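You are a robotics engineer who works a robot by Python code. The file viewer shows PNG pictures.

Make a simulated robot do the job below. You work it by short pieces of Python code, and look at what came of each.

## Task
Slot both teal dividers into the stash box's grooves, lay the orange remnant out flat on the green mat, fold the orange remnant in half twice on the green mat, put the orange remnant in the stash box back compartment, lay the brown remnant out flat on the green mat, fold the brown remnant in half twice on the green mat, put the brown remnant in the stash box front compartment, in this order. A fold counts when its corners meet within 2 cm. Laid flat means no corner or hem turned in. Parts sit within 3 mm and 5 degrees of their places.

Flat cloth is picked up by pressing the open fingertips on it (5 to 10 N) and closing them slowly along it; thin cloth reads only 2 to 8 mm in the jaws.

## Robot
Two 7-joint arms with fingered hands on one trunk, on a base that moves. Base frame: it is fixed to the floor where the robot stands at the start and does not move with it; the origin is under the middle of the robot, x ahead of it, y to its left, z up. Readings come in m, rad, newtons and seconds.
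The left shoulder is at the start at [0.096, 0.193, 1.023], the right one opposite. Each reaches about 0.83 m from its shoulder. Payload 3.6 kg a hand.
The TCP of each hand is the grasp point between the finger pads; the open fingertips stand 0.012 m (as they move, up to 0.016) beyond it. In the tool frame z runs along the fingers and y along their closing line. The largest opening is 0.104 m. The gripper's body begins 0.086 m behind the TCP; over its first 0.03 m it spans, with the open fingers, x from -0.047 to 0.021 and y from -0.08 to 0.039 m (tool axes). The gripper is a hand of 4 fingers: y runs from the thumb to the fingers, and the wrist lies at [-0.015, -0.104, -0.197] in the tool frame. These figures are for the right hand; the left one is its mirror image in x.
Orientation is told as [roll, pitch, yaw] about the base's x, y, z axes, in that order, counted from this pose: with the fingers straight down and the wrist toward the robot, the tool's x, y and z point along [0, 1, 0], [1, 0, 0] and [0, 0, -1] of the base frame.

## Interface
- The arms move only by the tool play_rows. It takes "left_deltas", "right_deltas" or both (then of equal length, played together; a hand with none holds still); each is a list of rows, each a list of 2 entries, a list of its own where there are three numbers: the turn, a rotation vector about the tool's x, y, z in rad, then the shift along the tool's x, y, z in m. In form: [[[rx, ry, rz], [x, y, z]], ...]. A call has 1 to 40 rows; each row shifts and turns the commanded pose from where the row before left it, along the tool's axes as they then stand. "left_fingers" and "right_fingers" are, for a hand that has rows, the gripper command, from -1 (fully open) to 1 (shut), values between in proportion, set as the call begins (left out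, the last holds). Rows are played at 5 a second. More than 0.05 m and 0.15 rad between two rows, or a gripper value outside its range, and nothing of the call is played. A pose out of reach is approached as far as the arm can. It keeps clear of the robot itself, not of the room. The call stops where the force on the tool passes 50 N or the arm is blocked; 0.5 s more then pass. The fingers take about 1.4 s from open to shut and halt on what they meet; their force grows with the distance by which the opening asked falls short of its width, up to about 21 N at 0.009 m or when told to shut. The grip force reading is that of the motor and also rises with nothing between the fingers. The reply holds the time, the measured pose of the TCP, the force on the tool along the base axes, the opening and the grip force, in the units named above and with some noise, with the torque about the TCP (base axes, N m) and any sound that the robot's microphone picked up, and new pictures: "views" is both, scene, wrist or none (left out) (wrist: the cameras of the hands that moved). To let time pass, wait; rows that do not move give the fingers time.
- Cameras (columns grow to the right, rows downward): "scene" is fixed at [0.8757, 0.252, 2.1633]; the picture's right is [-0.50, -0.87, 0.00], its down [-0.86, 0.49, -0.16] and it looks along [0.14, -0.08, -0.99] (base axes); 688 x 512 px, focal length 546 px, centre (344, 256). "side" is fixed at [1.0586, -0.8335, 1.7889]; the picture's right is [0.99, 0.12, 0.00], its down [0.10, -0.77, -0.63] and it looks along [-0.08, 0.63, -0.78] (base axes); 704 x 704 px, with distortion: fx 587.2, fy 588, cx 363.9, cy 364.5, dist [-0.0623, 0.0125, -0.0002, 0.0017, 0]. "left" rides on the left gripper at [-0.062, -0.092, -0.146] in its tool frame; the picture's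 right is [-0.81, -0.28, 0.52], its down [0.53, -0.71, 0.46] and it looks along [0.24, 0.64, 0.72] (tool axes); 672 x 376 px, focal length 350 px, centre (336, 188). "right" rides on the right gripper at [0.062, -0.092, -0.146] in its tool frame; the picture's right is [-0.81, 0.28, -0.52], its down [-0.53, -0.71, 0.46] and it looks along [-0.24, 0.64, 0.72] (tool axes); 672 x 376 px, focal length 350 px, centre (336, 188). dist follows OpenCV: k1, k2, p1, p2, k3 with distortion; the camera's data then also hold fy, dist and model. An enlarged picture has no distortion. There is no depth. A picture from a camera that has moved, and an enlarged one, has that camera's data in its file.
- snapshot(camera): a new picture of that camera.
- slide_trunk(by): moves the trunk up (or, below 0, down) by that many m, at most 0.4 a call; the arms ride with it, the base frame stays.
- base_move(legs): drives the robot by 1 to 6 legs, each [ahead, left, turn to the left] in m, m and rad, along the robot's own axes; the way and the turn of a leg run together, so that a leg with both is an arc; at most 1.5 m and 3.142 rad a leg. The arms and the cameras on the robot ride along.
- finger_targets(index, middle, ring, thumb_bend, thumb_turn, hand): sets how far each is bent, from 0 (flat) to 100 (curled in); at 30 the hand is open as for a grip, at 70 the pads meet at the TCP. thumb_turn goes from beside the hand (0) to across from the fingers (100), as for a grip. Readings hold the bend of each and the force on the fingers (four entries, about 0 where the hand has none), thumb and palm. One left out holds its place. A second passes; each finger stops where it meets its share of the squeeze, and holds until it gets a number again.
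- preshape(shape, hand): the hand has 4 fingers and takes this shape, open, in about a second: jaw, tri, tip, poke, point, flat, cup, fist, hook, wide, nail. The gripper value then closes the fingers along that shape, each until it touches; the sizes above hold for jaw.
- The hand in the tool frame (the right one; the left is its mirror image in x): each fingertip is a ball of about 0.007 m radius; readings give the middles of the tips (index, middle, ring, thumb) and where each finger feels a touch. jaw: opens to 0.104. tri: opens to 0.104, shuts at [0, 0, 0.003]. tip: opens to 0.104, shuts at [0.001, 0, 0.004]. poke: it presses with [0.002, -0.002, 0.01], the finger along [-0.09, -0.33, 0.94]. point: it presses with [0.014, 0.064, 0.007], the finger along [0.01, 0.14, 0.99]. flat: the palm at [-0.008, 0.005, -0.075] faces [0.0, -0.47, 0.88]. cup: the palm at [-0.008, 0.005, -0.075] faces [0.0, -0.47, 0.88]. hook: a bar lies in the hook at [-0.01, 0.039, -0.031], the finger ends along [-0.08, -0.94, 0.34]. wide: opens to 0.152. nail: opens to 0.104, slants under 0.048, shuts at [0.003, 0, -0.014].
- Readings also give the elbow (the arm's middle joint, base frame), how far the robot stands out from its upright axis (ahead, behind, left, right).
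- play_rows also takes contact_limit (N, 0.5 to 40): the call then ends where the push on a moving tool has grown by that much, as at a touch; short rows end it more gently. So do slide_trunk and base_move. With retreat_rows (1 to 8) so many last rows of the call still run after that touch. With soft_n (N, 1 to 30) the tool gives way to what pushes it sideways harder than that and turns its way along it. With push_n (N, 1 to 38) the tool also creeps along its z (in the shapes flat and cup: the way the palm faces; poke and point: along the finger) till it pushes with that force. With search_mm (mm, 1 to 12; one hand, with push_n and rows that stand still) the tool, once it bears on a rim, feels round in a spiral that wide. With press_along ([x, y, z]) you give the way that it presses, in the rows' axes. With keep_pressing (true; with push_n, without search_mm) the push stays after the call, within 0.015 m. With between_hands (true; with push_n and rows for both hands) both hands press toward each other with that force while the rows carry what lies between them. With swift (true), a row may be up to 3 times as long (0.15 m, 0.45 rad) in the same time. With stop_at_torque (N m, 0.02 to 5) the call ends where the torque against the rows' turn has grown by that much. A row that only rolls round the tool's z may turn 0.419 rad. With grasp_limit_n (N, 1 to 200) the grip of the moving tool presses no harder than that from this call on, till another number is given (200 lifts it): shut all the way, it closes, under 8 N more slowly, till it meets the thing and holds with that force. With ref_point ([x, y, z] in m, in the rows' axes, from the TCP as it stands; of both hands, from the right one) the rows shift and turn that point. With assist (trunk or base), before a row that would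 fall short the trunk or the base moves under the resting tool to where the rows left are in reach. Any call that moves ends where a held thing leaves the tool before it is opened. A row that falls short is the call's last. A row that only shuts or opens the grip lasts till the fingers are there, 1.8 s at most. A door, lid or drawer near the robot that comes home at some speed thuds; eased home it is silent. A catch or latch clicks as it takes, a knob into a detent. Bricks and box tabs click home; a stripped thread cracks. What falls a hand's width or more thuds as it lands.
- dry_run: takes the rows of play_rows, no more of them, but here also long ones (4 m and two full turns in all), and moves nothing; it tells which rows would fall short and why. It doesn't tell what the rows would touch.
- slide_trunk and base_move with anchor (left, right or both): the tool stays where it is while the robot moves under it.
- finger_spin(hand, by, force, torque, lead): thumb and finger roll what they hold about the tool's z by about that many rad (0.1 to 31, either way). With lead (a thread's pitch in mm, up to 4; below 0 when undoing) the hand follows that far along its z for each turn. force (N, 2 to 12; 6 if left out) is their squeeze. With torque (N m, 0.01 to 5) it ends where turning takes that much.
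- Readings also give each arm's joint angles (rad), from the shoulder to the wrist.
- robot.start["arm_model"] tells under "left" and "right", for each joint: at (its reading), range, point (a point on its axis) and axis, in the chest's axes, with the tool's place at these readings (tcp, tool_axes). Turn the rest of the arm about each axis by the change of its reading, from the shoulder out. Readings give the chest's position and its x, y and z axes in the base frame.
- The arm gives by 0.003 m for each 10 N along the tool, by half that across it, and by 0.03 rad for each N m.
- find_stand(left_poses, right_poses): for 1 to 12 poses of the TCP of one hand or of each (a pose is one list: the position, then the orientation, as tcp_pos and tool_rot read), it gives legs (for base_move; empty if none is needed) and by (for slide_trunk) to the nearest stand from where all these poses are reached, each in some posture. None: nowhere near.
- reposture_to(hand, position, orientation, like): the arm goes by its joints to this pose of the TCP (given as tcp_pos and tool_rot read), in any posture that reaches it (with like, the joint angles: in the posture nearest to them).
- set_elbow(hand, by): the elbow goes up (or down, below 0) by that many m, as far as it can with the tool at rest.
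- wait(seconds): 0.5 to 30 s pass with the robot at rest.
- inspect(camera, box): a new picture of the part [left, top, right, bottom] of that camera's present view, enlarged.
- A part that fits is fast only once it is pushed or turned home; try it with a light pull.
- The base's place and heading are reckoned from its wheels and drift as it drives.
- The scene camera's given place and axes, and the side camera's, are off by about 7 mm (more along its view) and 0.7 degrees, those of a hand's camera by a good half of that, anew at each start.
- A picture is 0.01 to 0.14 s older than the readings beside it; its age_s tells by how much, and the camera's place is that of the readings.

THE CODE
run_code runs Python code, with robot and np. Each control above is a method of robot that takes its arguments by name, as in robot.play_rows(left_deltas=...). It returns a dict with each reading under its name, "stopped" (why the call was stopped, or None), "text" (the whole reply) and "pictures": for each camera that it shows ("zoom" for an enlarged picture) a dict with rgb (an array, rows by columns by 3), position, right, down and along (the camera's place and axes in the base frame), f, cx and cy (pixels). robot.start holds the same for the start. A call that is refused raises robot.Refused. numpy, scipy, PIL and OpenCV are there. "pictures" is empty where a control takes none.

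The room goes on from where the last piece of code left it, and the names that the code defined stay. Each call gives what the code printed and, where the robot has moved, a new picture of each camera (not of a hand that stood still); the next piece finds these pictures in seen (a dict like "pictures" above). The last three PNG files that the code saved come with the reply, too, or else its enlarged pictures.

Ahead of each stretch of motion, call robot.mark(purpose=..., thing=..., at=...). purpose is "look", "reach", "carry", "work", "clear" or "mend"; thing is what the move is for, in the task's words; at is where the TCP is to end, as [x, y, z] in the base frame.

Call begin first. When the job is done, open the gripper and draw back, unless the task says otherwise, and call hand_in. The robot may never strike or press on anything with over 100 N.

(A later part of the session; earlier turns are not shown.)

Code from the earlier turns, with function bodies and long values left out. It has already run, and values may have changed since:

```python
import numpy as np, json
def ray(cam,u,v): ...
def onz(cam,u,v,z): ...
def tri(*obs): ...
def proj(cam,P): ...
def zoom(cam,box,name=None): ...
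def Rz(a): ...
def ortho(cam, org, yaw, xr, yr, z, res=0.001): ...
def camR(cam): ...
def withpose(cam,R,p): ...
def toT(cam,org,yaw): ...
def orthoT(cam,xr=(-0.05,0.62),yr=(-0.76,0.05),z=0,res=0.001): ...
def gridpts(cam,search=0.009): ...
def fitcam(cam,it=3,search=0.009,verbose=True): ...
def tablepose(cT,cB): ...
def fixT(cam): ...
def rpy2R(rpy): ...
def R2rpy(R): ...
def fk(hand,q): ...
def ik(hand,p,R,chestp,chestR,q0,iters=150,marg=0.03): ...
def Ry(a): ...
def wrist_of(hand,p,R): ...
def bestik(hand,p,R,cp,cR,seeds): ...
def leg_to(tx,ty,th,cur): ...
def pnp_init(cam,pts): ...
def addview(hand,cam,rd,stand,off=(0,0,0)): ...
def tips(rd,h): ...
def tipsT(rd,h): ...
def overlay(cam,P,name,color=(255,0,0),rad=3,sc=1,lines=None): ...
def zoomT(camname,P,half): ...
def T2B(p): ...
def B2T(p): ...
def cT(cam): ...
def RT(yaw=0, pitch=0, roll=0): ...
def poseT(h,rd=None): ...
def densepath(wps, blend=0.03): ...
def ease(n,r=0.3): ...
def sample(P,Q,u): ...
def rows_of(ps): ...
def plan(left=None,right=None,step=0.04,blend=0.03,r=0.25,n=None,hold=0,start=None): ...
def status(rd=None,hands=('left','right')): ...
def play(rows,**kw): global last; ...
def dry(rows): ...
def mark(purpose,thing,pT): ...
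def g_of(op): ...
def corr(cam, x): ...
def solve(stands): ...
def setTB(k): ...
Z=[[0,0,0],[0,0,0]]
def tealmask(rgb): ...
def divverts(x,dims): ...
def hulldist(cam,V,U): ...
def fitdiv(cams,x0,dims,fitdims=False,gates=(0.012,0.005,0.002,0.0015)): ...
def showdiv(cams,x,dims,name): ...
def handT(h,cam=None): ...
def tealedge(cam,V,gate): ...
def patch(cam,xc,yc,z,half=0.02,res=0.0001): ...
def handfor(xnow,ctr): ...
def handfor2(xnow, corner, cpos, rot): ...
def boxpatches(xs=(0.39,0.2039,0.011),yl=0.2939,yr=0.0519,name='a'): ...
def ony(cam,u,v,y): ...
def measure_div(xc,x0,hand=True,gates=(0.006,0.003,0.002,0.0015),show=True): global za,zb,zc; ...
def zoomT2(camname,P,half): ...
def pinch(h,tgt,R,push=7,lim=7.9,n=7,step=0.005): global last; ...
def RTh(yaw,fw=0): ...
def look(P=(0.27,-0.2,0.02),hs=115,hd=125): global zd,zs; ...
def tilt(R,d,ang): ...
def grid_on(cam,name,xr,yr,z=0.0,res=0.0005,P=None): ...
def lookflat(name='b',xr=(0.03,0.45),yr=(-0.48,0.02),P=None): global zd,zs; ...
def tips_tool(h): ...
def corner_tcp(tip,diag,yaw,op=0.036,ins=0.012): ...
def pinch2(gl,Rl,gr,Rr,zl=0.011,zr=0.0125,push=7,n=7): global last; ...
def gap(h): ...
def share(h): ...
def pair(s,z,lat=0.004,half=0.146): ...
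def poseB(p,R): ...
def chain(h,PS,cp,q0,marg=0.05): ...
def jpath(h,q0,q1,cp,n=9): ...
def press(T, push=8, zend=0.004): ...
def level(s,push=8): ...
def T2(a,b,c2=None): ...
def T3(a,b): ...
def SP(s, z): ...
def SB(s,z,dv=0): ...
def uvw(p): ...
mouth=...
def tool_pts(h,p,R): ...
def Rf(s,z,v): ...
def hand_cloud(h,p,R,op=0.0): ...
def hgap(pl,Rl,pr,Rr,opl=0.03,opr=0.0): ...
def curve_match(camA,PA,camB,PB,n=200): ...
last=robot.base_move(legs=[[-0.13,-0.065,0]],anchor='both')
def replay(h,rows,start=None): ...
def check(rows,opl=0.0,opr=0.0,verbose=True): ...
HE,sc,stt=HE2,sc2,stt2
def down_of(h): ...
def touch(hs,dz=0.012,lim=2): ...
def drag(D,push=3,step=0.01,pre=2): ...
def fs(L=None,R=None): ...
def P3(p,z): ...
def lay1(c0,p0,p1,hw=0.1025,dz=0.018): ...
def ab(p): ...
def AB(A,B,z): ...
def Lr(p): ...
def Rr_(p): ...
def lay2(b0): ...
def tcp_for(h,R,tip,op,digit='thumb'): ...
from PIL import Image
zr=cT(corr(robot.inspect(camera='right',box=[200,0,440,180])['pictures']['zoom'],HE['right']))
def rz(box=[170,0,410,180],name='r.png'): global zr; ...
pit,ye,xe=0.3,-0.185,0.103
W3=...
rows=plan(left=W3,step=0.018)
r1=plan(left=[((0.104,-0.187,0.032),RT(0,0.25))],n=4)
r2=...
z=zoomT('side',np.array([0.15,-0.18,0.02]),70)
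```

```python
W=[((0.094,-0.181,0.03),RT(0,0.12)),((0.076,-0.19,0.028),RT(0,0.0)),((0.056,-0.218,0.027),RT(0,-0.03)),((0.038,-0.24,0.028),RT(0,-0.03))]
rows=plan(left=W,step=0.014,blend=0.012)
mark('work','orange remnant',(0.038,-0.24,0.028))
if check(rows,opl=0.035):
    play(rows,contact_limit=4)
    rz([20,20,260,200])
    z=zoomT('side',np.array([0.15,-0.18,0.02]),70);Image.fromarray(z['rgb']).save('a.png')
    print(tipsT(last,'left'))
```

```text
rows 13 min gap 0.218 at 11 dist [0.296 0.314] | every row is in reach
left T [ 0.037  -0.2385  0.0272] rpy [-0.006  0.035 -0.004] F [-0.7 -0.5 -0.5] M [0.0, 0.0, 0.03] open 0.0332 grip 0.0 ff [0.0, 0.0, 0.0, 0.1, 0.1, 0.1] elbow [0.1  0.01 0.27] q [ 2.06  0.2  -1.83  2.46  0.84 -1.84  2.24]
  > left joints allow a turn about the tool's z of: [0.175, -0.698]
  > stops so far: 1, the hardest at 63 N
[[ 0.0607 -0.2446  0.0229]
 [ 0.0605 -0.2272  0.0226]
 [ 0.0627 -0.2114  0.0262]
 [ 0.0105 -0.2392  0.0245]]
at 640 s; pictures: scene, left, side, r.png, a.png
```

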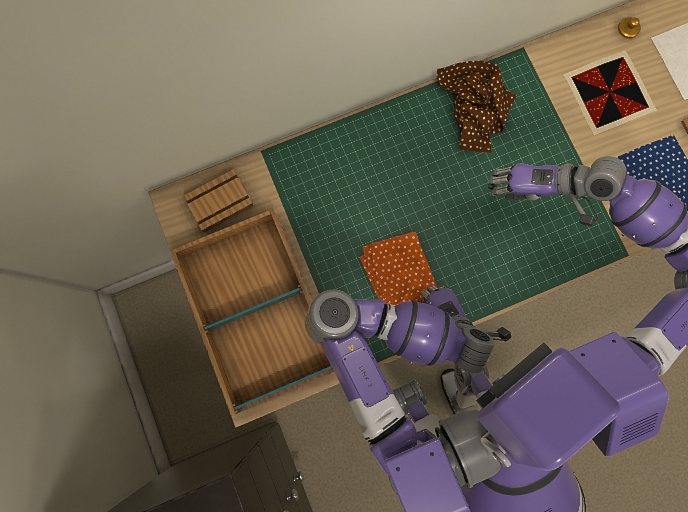

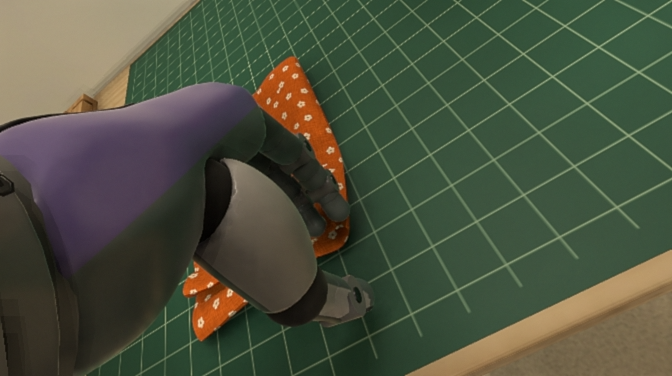

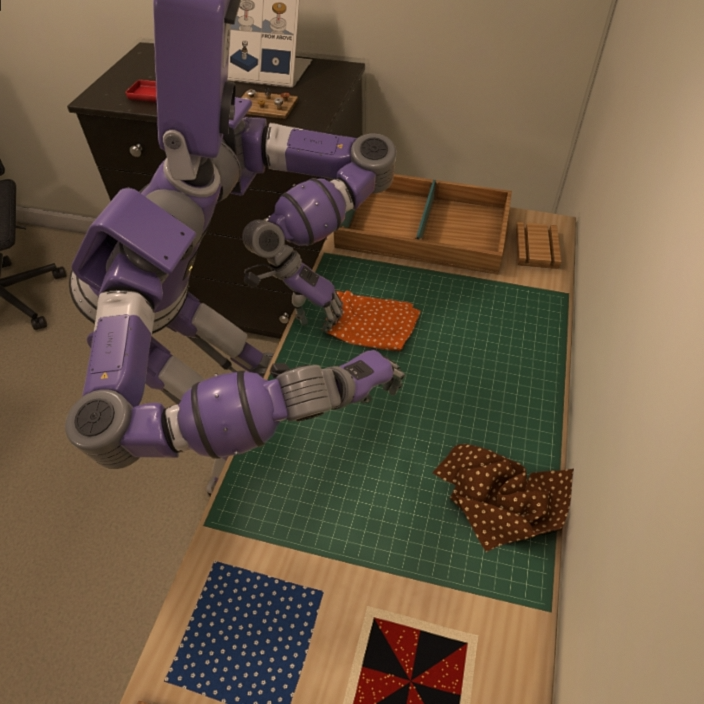

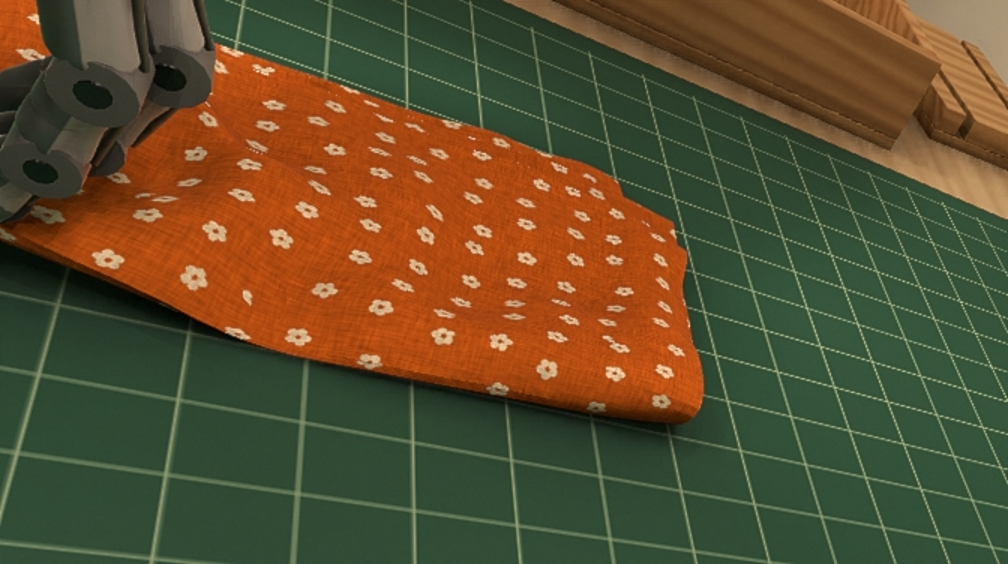

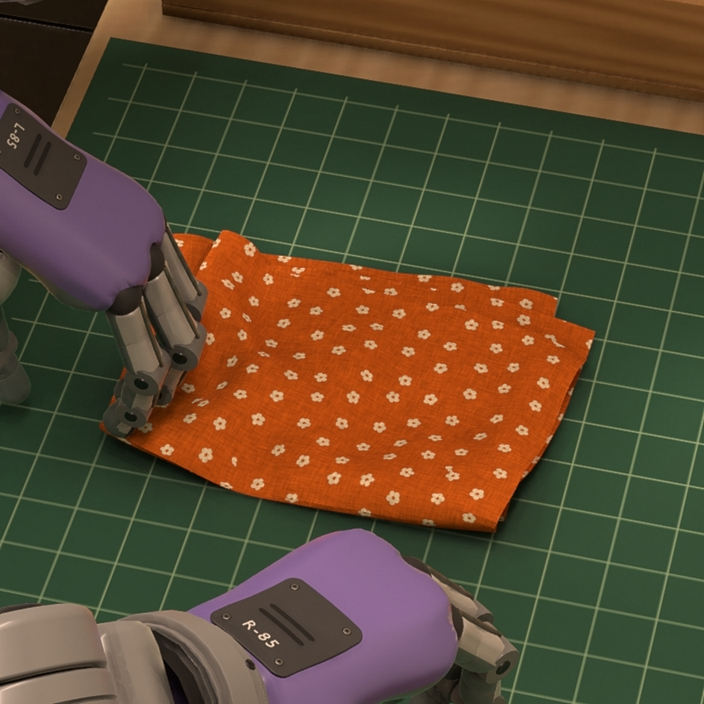

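```python
mark('clear','orange remnant',(0.20,-0.045,0.06))
W=[((0.06,-0.235,0.075),RT(-0.15,0.0)),((0.15,-0.14,0.10),RT(-0.8,0.15)),((0.20,-0.045,0.06),RT(-1.45,0.35))]
rows=plan(left=W,step=0.04,blend=0.04)
if check(rows,opl=0.035):
    play(rows)
    lookflat('b',xr=(0.02,0.30),yr=(-0.30,-0.05))
    mouth((0.235,-0.12,0.01),w=80)
```

```text
rows 16 min gap 0.198 at 3 dist [0.278 0.413] | left hand would fall short: row 4, 5, 6, 7, 8, 9, 10, 11, 12, 13, 14, 15, 16 (row 4: joint 4 at its end (1 is at the shoulder); short by 0.011 m and 0.052 rad; another posture of the arm reaches the last pose; with assist the robot looks for a place from which the rows are in reach)
left fingertips at the last pose, as now bent (base frame): [[1.019, 0.154, 0.887], [1.036, 0.154, 0.887], [1.053, 0.155, 0.891], [1.025, 0.202, 0.871]]
at 640 s; pictures: scene, side
```

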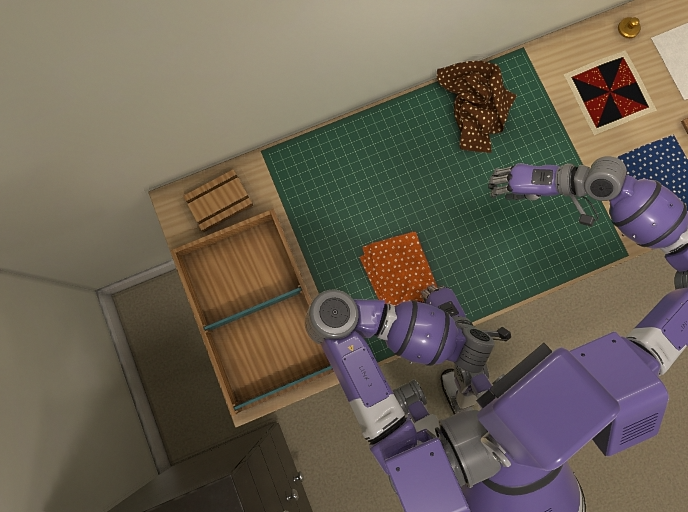

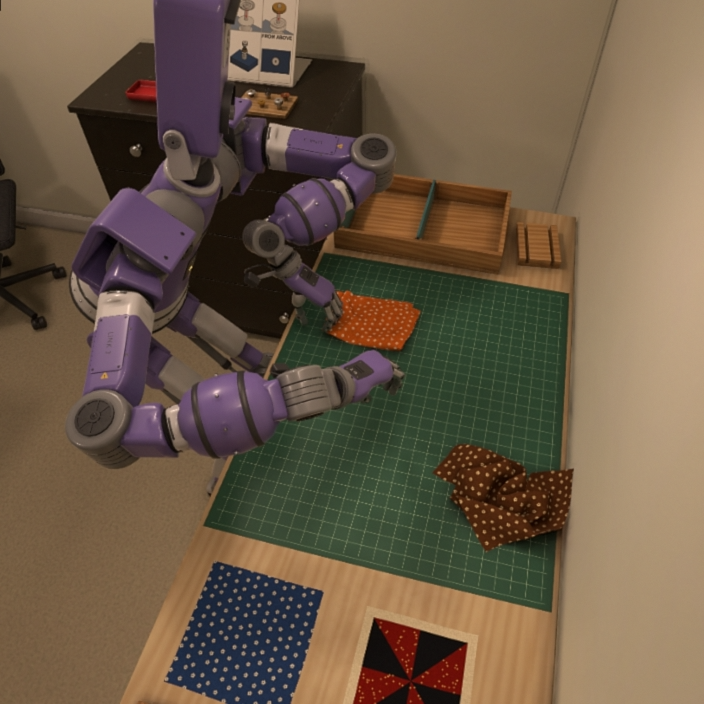

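```python
for W in ([((0.065,-0.245,0.06),RT(0,-0.03)),((0.17,-0.21,0.08),RT(-0.2,0.05)),((0.22,-0.12,0.085),RT(-0.9,0.25)),((0.20,-0.045,0.06),RT(-1.45,0.35))],
          [((0.065,-0.25,0.06),RT(0,-0.03)),((0.20,-0.22,0.08),RT(0,0.05)),((0.24,-0.12,0.085),RT(-0.8,0.25)),((0.22,-0.045,0.06),RT(-1.45,0.35))]):
    rows=plan(left=W,step=0.04,blend=0.04)
    if check(rows,opl=0.035):
        play(rows)
        lookflat('b',xr=(0.02,0.30),yr=(-0.30,-0.05))
        mouth((0.235,-0.12,0.01),w=80)
        break
```

```text
rows 18 min gap 0.18 at 4 dist [0.251 0.413] | every row is in reach
left T [ 0.1997 -0.0457  0.0627] rpy [ 0.003 -0.352 -1.449] F [-0.  -0.7  0.5] M [-0.01, 0.01, 0.02] open 0.0332 grip 0.0 ff [0.0, 0.0, 0.1, 0.1, 0.0, 0.1] elbow [-0.06  0.25  0.28] q [ 1.97  1.15 -1.66  1.72  2.48 -0.86 -1.36]
  > left joints allow a turn about the tool's z of: [2.443, -0.524]
  > stops so far: 1, the hardest at 63 N
at 644 s; pictures: scene, left, side, b.png, a.png, l.png
```

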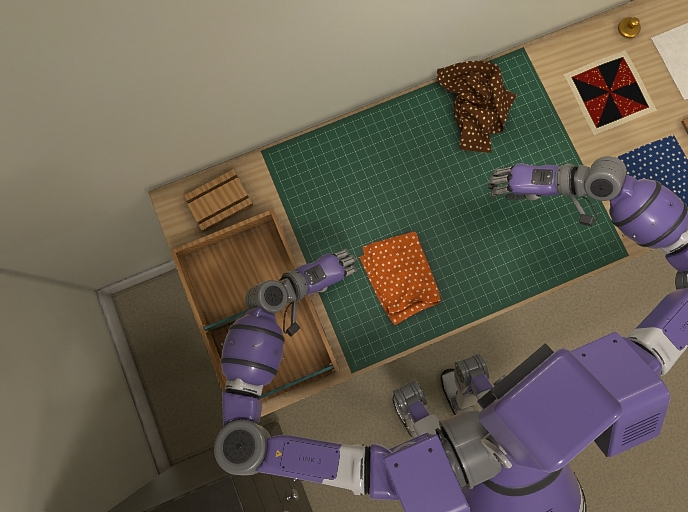

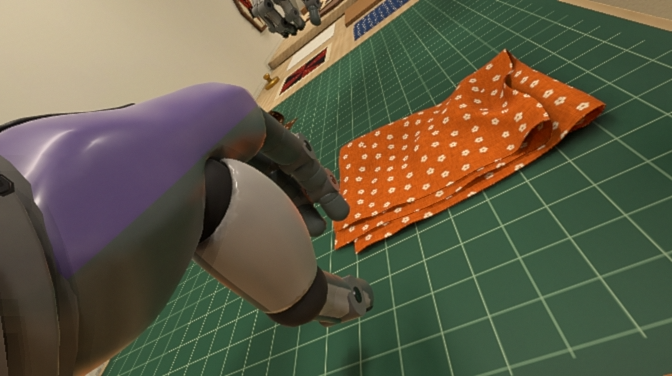

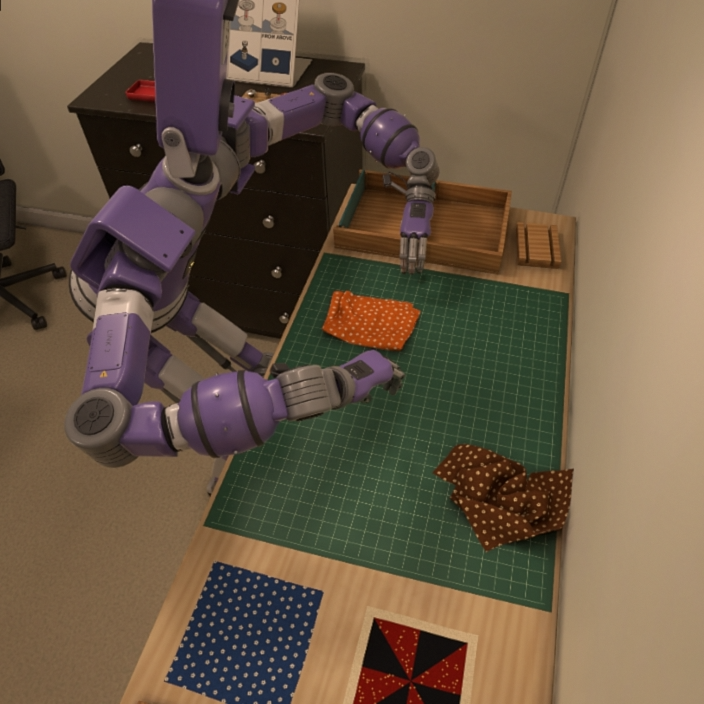

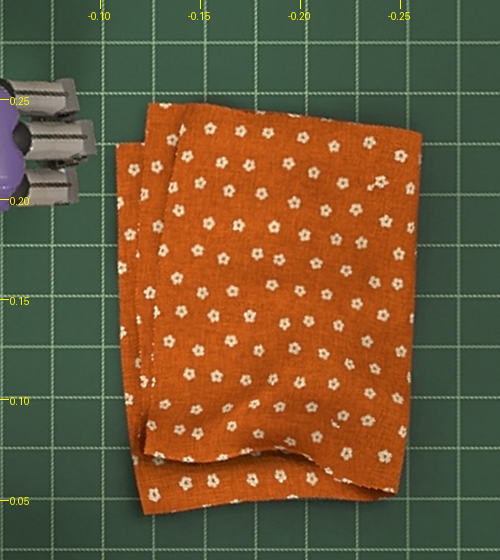

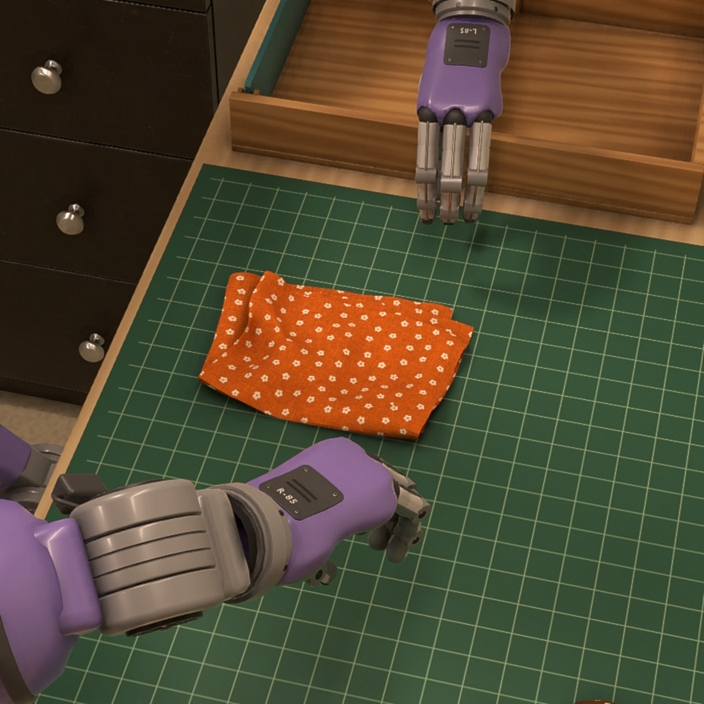

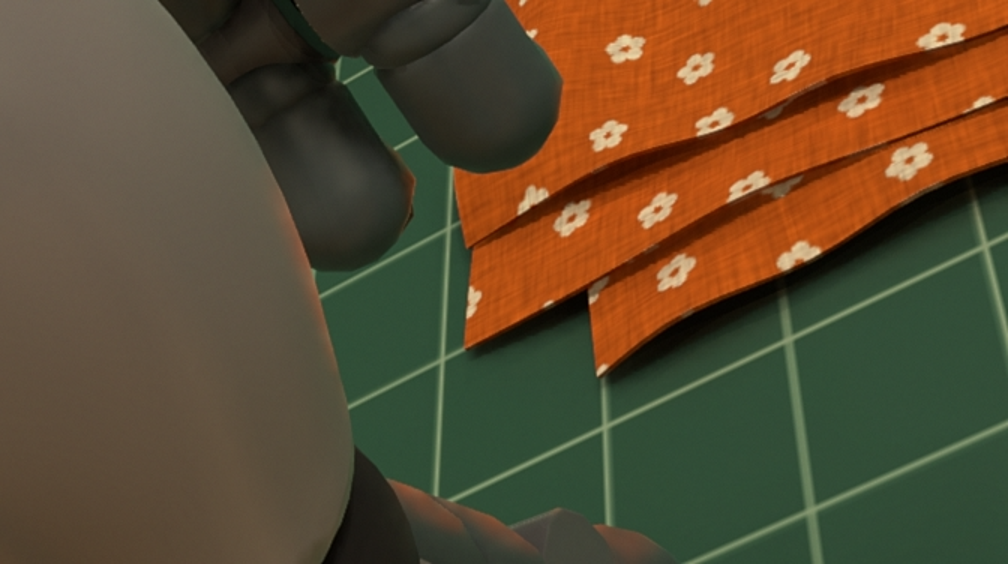

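```python
mouth((0.075,-0.15,0.015),w=95)
zs=zoomT('scene',np.array([0.08,-0.18,0.0]),42);Image.fromarray(zs['rgb']).save('b.png')
zd=zoomT('side',np.array([0.08,-0.18,0.0]),45);Image.fromarray(zd['rgb']).save('a.png')
```

```text
at 644 s; pictures: l.png, b.png, a.png
```

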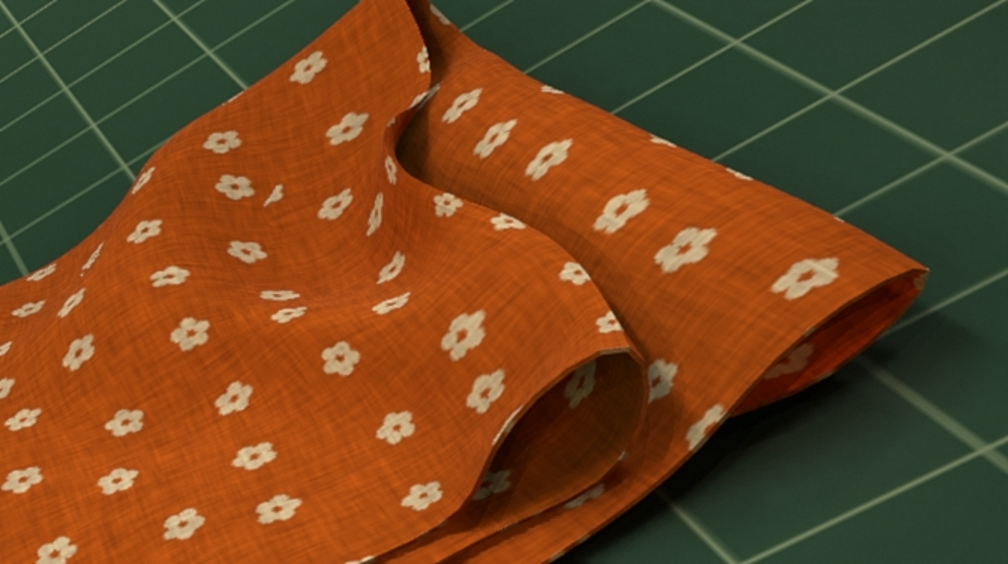

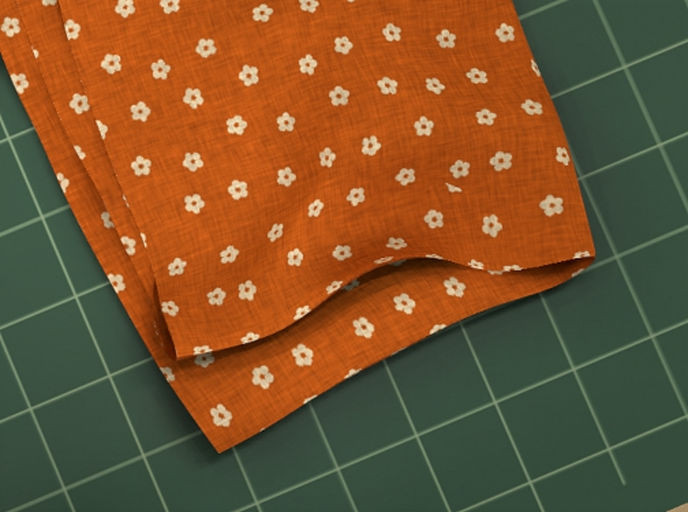

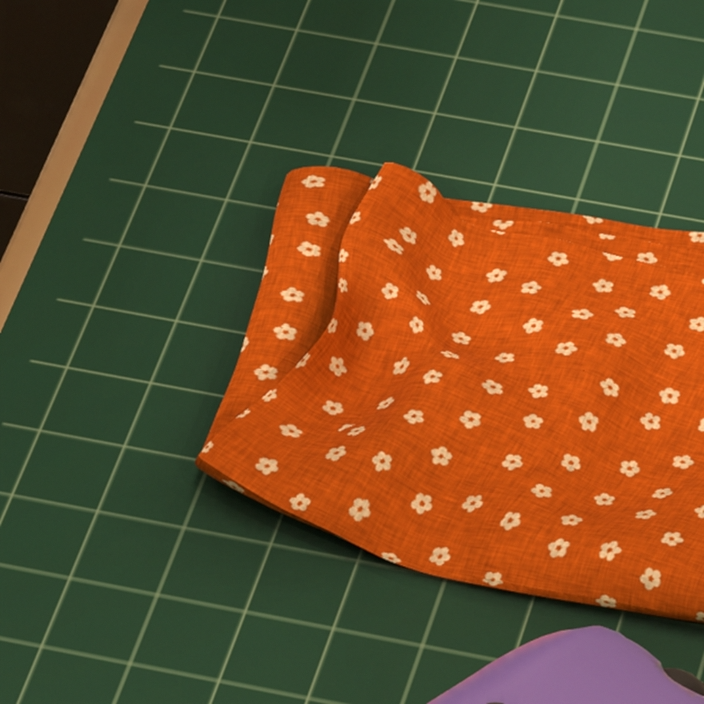

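```python
RR=RT(np.pi/2,0.5);RL=RT(-np.pi/2,0.5)
pr=tcp_for('right',RR,(0.216,-0.285,0.036),0.02);pl=tcp_for('left',RL,(0.238,-0.14,0.05),0.02)
print(pr,pl)
print('work gap',hgap(tcp_for('left',RL,(0.238,-0.155,0.012),0.02),RL,tcp_for('right',RR,(0.216,-0.238,0.013),0.02),RR,opl=0.02,opr=0.02))
rows=plan(left=[(pl,RL)],right=[(pr+[0,-0.04,0.035],RT(1.45,0.45)),(pr,RR)],step=0.035)
mark('reach','orange remnant',pr)
if check(rows,0.03,0.02):
    play(rows,left_fingers=g_of(0.02))
    print(tipsT(last,'right'),tipsT(last,'left'))
    def hz(h,P0,w=90,name=None):
        cl=handT(h);uv=proj(cl,P0)[0];hh=w*0.56
        uv=[np.clip(uv[0],w,672-w),np.clip(uv[1],hh,376-hh)]
        z=cT(corr(robot.inspect(camera=h,box=[int(uv[0]-w),int(uv[1]-hh),int(uv[0]+w),int(uv[1]+hh)])['pictures']['zoom'],HE[h]))
        Image.fromarray(z['rgb']).resize((1008,564)).save(name or h[0]+'.png');return z
    zr=hz('right',(0.20,-0.25,0.01),110);zl=hz('left',(0.22,-0.15,0.01),110)
    zs=zoomT('scene',np.array([0.22,-0.2,0.0]),42);Image.fromarray(zs['rgb']).save('b.png')
```

```text
[ 0.216  -0.2706  0.0473] [ 0.238  -0.1544  0.0613]
work gap (np.float64(0.003), array([ 0.243, -0.198,  0.067]), array([ 0.244, -0.195,  0.068]))
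rows 8 min gap 0.059 at 7 dist [0.12  0.393] | every row is in reach
left T [ 0.2366 -0.1546  0.0605] rpy [-0.001 -0.494 -1.569] F [ 0.3 -0.1 -0.5] M [0.03, 0.0, 0.0] open 0.0188 grip 0.1 ff [0.1, 0.1, 0.0, 0.0, 0.1, 0.0] elbow [0.01 0.19 0.23] q [ 1.81  0.83 -1.47  1.51  2.5  -0.89 -1.4 ]
right T [ 0.2154 -0.2704  0.0457] rpy [ 0.004 -0.503  1.569] F [0.5 0.5 0.1] M [0.01, -0.01, -0.01] open 0.0216 grip 0.0 ff [0.0, 0.0, 0.0, 0.0, 0.1, 0.0] elbow [-0.01 -0.61  0.15] q [ 1.39  0.77 -0.92  1.6   2.08 -1.05 -1.17]
  > left joints allow a turn about the tool's z of: [2.094, -1.047]
  > right joints allow a turn about the tool's z of: [0.698, -2.269]
  > stops so far: 1, the hardest at 63 N
[[ 0.2088 -0.2528  0.0516]
 [ 0.2266 -0.2526  0.0504]
 [ 0.2424 -0.2539  0.054 ]
 [ 0.2149 -0.2855  0.0339]] [[ 0.2308 -0.1719  0.0654]
 [ 0.248  -0.1716  0.0655]
 [ 0.2638 -0.1702  0.0693]
 [ 0.2364 -0.1412  0.0496]]
at 646 s; pictures: scene, right, left, side, r.png, l.png, b.png
```

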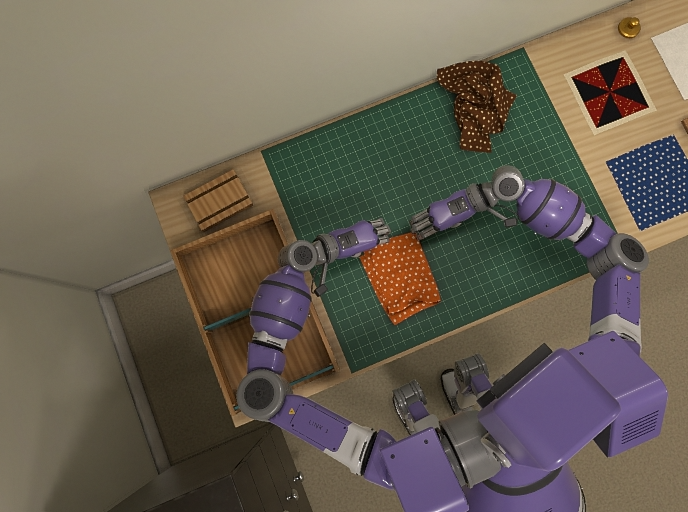

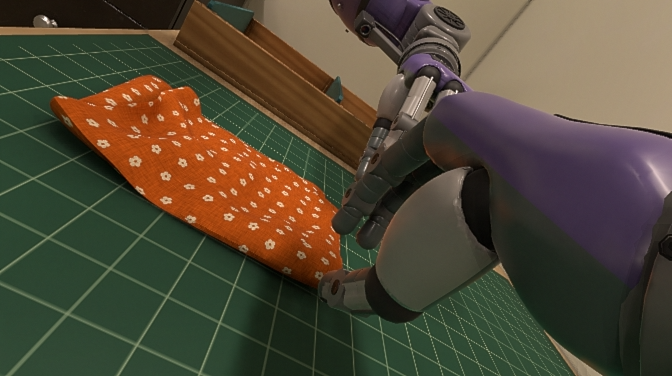

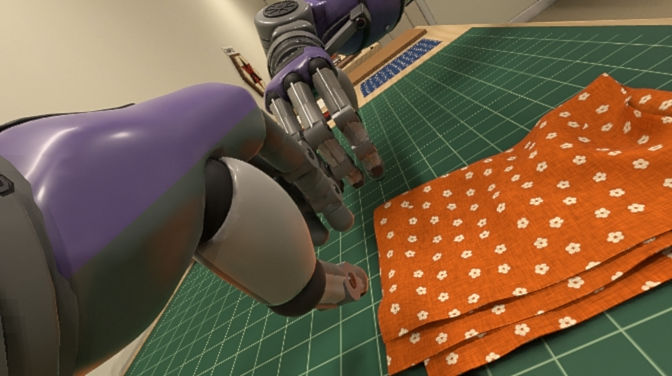

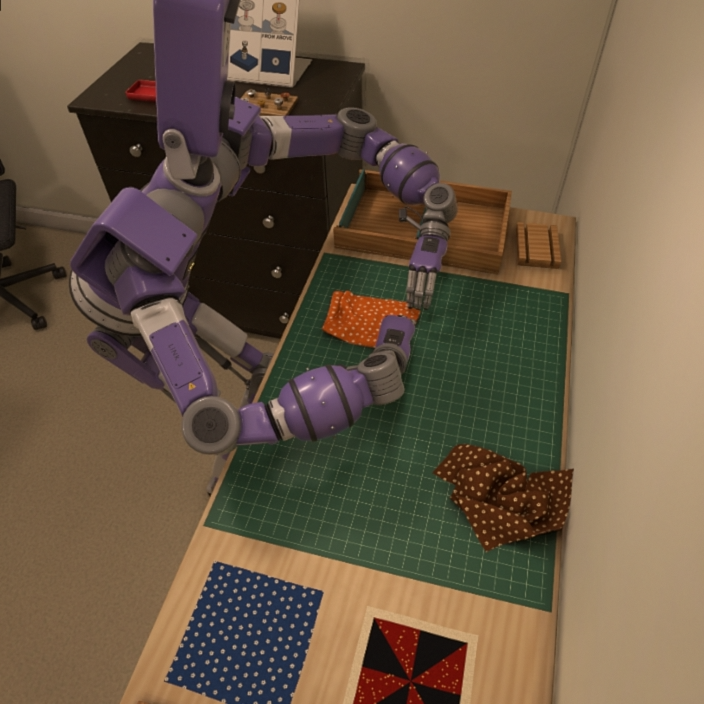

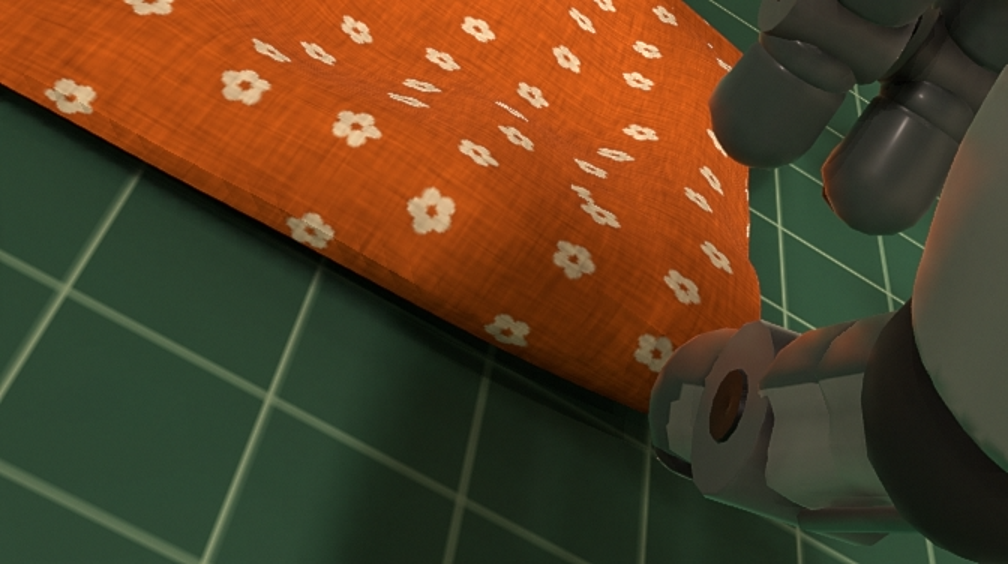

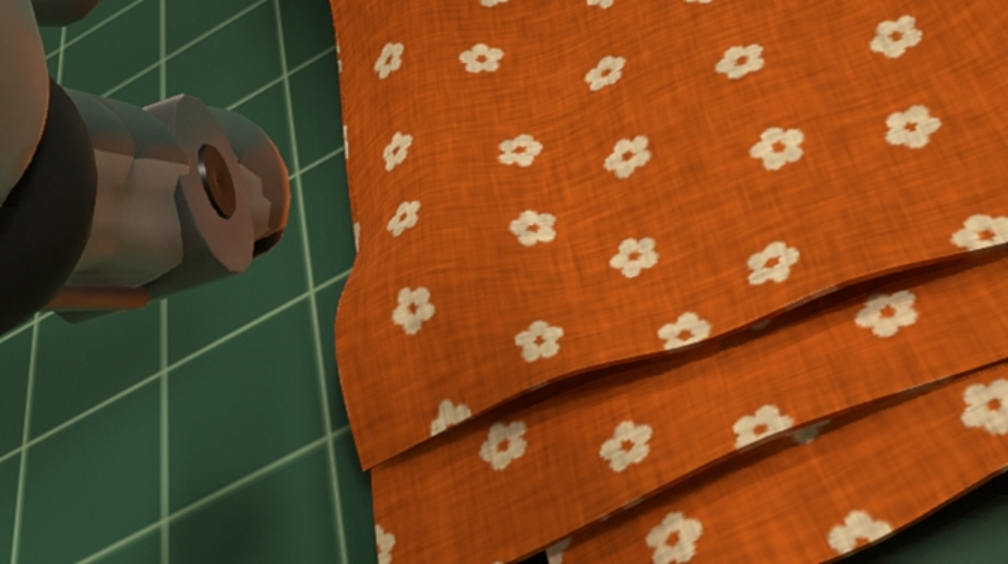

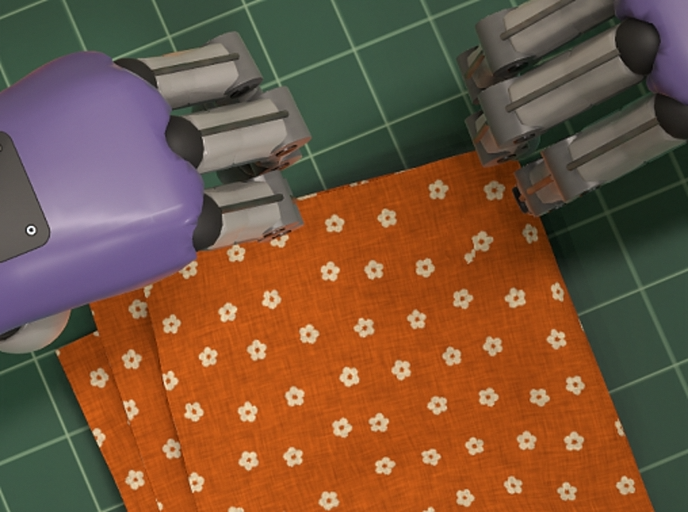

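```python
fl=[(494,189),(438,189),(530,233),(482,241),(515,298),(557,291),(556,339),(463,299),(425,268),(492,346),(575,384),(538,397),(388,217)]
im=np.array(Image.fromarray(zr['rgb']).resize((1008,564)))
import cv2
for i,uv in enumerate(fl):
    for zz,c in((0.008,(0,0,255)),(0.014,(0,255,255)),(0.02,(255,255,255))):
        P=onz(zs,*uv,zz);q=proj(zr,P)[0]*1.5
        cv2.circle(im,(int(q[0]),int(q[1])),3,c,-1)
    cv2.putText(im,str(i),(int(q[0])+4,int(q[1])),0,0.5,(255,255,255),1)
    print(i,np.round(onz(zs,*uv,0.014),3))
Image.fromarray(im).save('r.png')
for yl,pl_,pr_,op in[(-1.57,0.65,0.6,0.015),(-1.2,0.55,0.55,0.02),(-1.0,0.55,0.55,0.02),(-1.2,0.65,0.6,0.015)]:
    a=RT(yl,pl_);b=RT(np.pi/2,pr_)
    print(yl,pl_,pr_,op,hgap(tcp_for('left',a,(0.238,-0.155,0.011),op),a,tcp_for('right',b,(0.216,-0.238,0.013),op),b,opl=op,opr=op)[0])
```

```text
0 [ 0.221 -0.248  0.014]
1 [ 0.228 -0.232  0.014]
2 [ 0.205 -0.252  0.014]
3 [ 0.208 -0.238  0.014]
4 [ 0.188 -0.24   0.014]
5 [ 0.185 -0.253  0.014]
6 [ 0.172 -0.247  0.014]
7 [ 0.194 -0.226  0.014]
8 [ 0.207 -0.219  0.014]
9 [ 0.178 -0.228  0.014]
10 [ 0.158 -0.246  0.014]
11 [ 0.158 -0.235  0.014]
12 [ 0.226 -0.215  0.014]
-1.57 0.65 0.6 0.015 0.018
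-1.2 0.55 0.55 0.02 0.004
-1.0 0.55 0.55 0.02 0.002
-1.2 0.65 0.6 0.015 0.014
at 646 s; pictures: r.png
```

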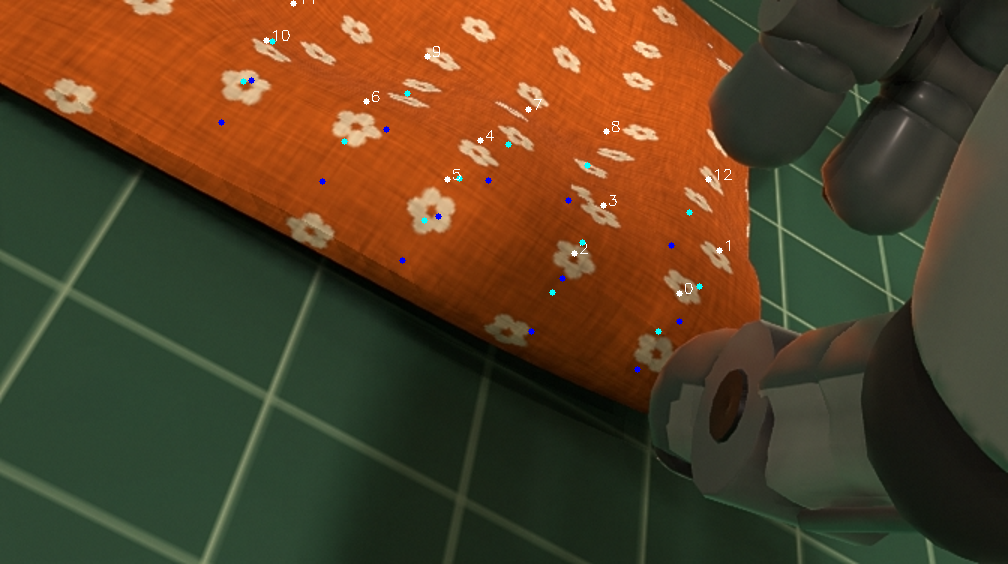

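```python
RR=RT(np.pi/2,0.6)
tp=lambda tip: tcp_for('right',RR,tip,0.016)
rows=plan(right=[(tp((0.217,-0.27,0.026)),RR),(tp((0.217,-0.258,0.021)),RR),(tp((0.217,-0.236,0.0175)),RR)],step=0.008,blend=0.008)
mark('work','orange remnant',tp((0.217,-0.236,0.014)))
if check(rows,0.02,0.02):
    play(rows,right_fingers=g_of(0.015),contact_limit=5)
    print(tipsT(last,'right'))
    zr=hz('right',(0.20,-0.23,0.01),110);zl=hz('left',(0.22,-0.15,0.01),130)
```

```text
rows 11 min gap 0.025 at 10 dist [0.079 0.118] | every row is in reach
right T [ 0.218  -0.2244  0.0309] rpy [-0.006 -0.596  1.574] F [ 0.  -0.1  0.5] M [0.0, 0.02, -0.04] open 0.0151 grip 0.1 ff [0.1, 0.0, 0.1, 0.1, 0.0, 0.1] elbow [-0.01 -0.58  0.13] q [ 1.34  0.66 -0.92  1.55  2.1  -0.97 -1.24]
  > right joints allow a turn about the tool's z of: [0.524, -2.269]
  > stops so far: 1, the hardest at 63 N
[[ 0.2121 -0.2108  0.0357]
 [ 0.2288 -0.2103  0.0361]
 [ 0.245  -0.2118  0.0393]
 [ 0.2173 -0.2359  0.0197]]
at 649 s; pictures: scene, right, side, r.png, l.png
```

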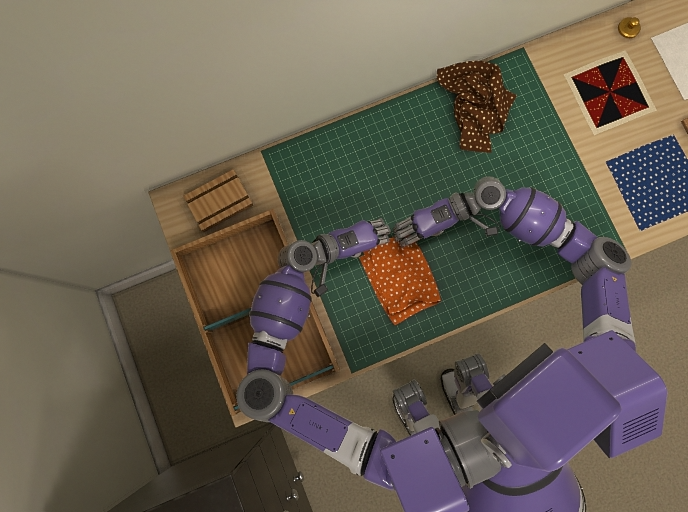

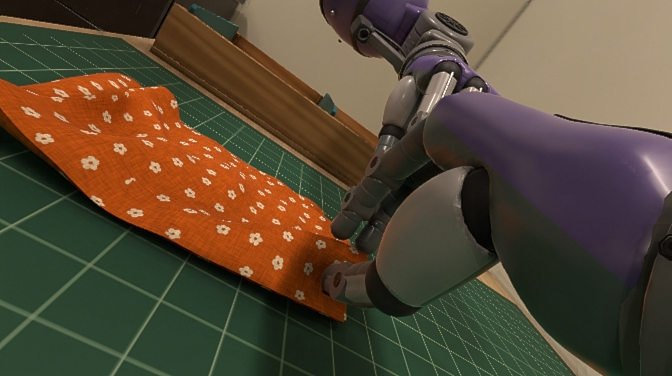

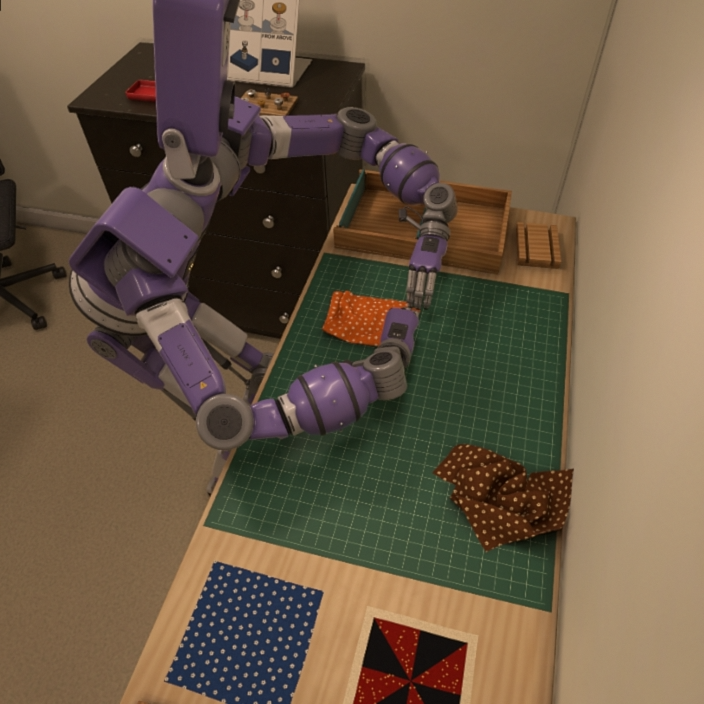

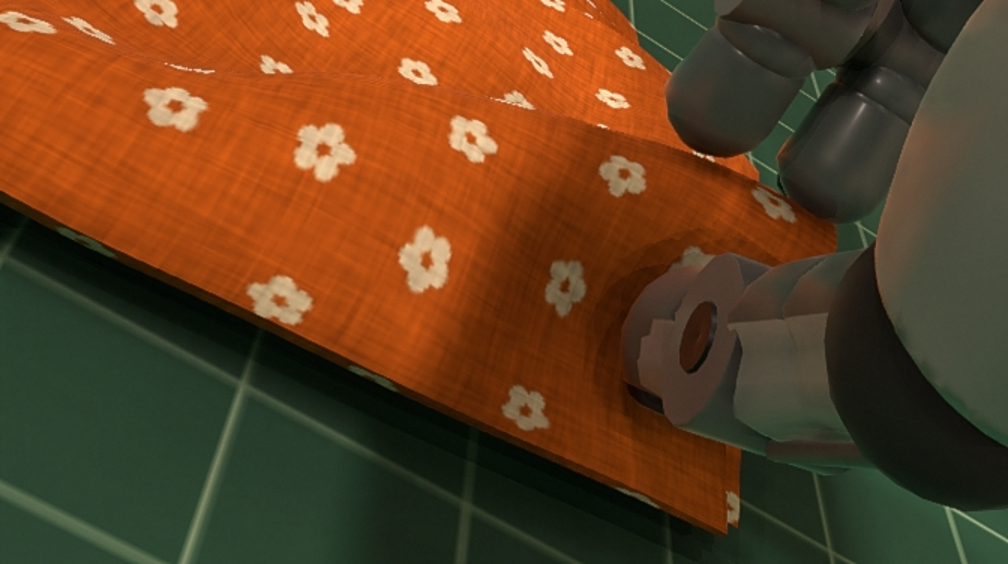

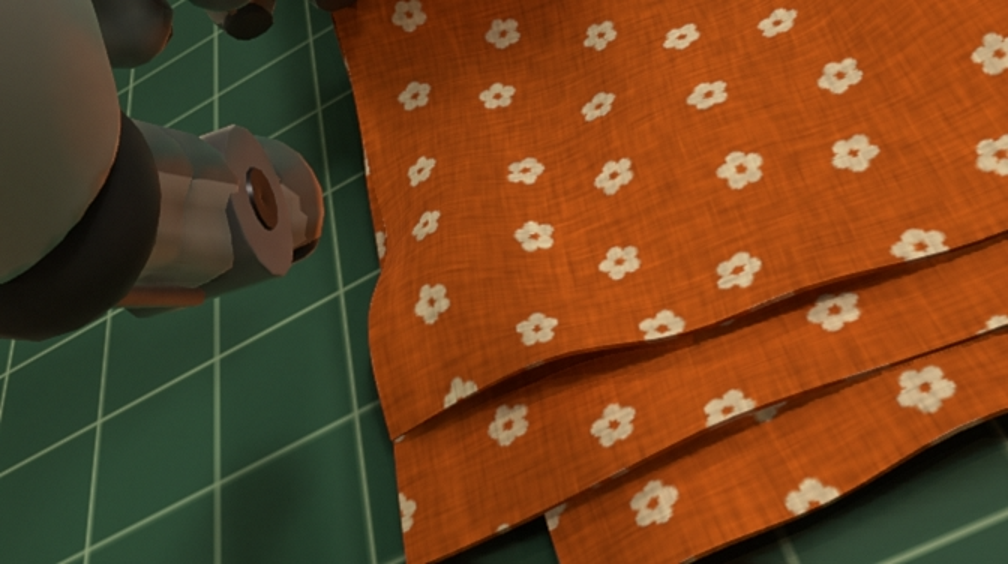

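```python
play({'right_deltas':[Z]*4},push_n=5,press_along=down_of('right'),keep_pressing=True)
print(tipsT(last,'right'))
RL=RT(-np.pi/2,0.65)
tl=lambda tip: tcp_for('left',RL,tip,0.015)
rows=plan(left=[(tl((0.238,-0.152,0.022)),RL)],step=0.015)
mark('reach','orange remnant',tl((0.238,-0.152,0.011)))
if check(rows,0.015,0.015):
    play(rows,left_fingers=g_of(0.015))
    print(tipsT(last,'left'))
    zr=hz('right',(0.20,-0.21,0.01),110);zl=hz('left',(0.22,-0.16,0.01),130)
```

```text
right T [ 0.2176 -0.2236  0.0231] rpy [-0.007 -0.596  1.575] F [-0.6  0.2  3. ] M [-0.03, -0.02, 0.01] open 0.0152 grip 0.1 ff [0.0, 0.1, 0.0, 0.0, 0.1, 0.0] elbow [-0.01 -0.58  0.13] q [ 1.33  0.66 -0.92  1.54  2.09 -0.97 -1.26]
  > right joints allow a turn about the tool's z of: [0.524, -2.269]
  > stops so far: 1, the hardest at 63 N
[[ 0.2117 -0.21    0.0279]
 [ 0.2284 -0.2095  0.0283]
 [ 0.2446 -0.211   0.0315]
 [ 0.2166 -0.2353  0.012 ]]
rows 5 min gap 0.022 at 3 dist [0.065 0.078] | every row is in reach
left T [ 0.2391 -0.1626  0.0346] rpy [-0.003 -0.648 -1.572] F [-0.4  0.3 -0.4] M [0.01, -0.01, 0.0] open 0.0152 grip 0.0 ff [0.1, 0.0, 0.0, 0.1, 0.0, 0.0] elbow [0.   0.17 0.18] q [ 1.56  0.77 -1.24  1.4   2.52 -0.97 -1.55]
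  > left joints allow a turn about the tool's z of: [1.92, -1.396]
  > stops so far: 1, the hardest at 63 N
[[ 0.2336 -0.1758  0.0397]
 [ 0.2497 -0.1776  0.041 ]
 [ 0.2671 -0.1749  0.0438]
 [ 0.2394 -0.1523  0.023 ]]
at 651 s; pictures: scene, right, left, side, r.png, l.png
```

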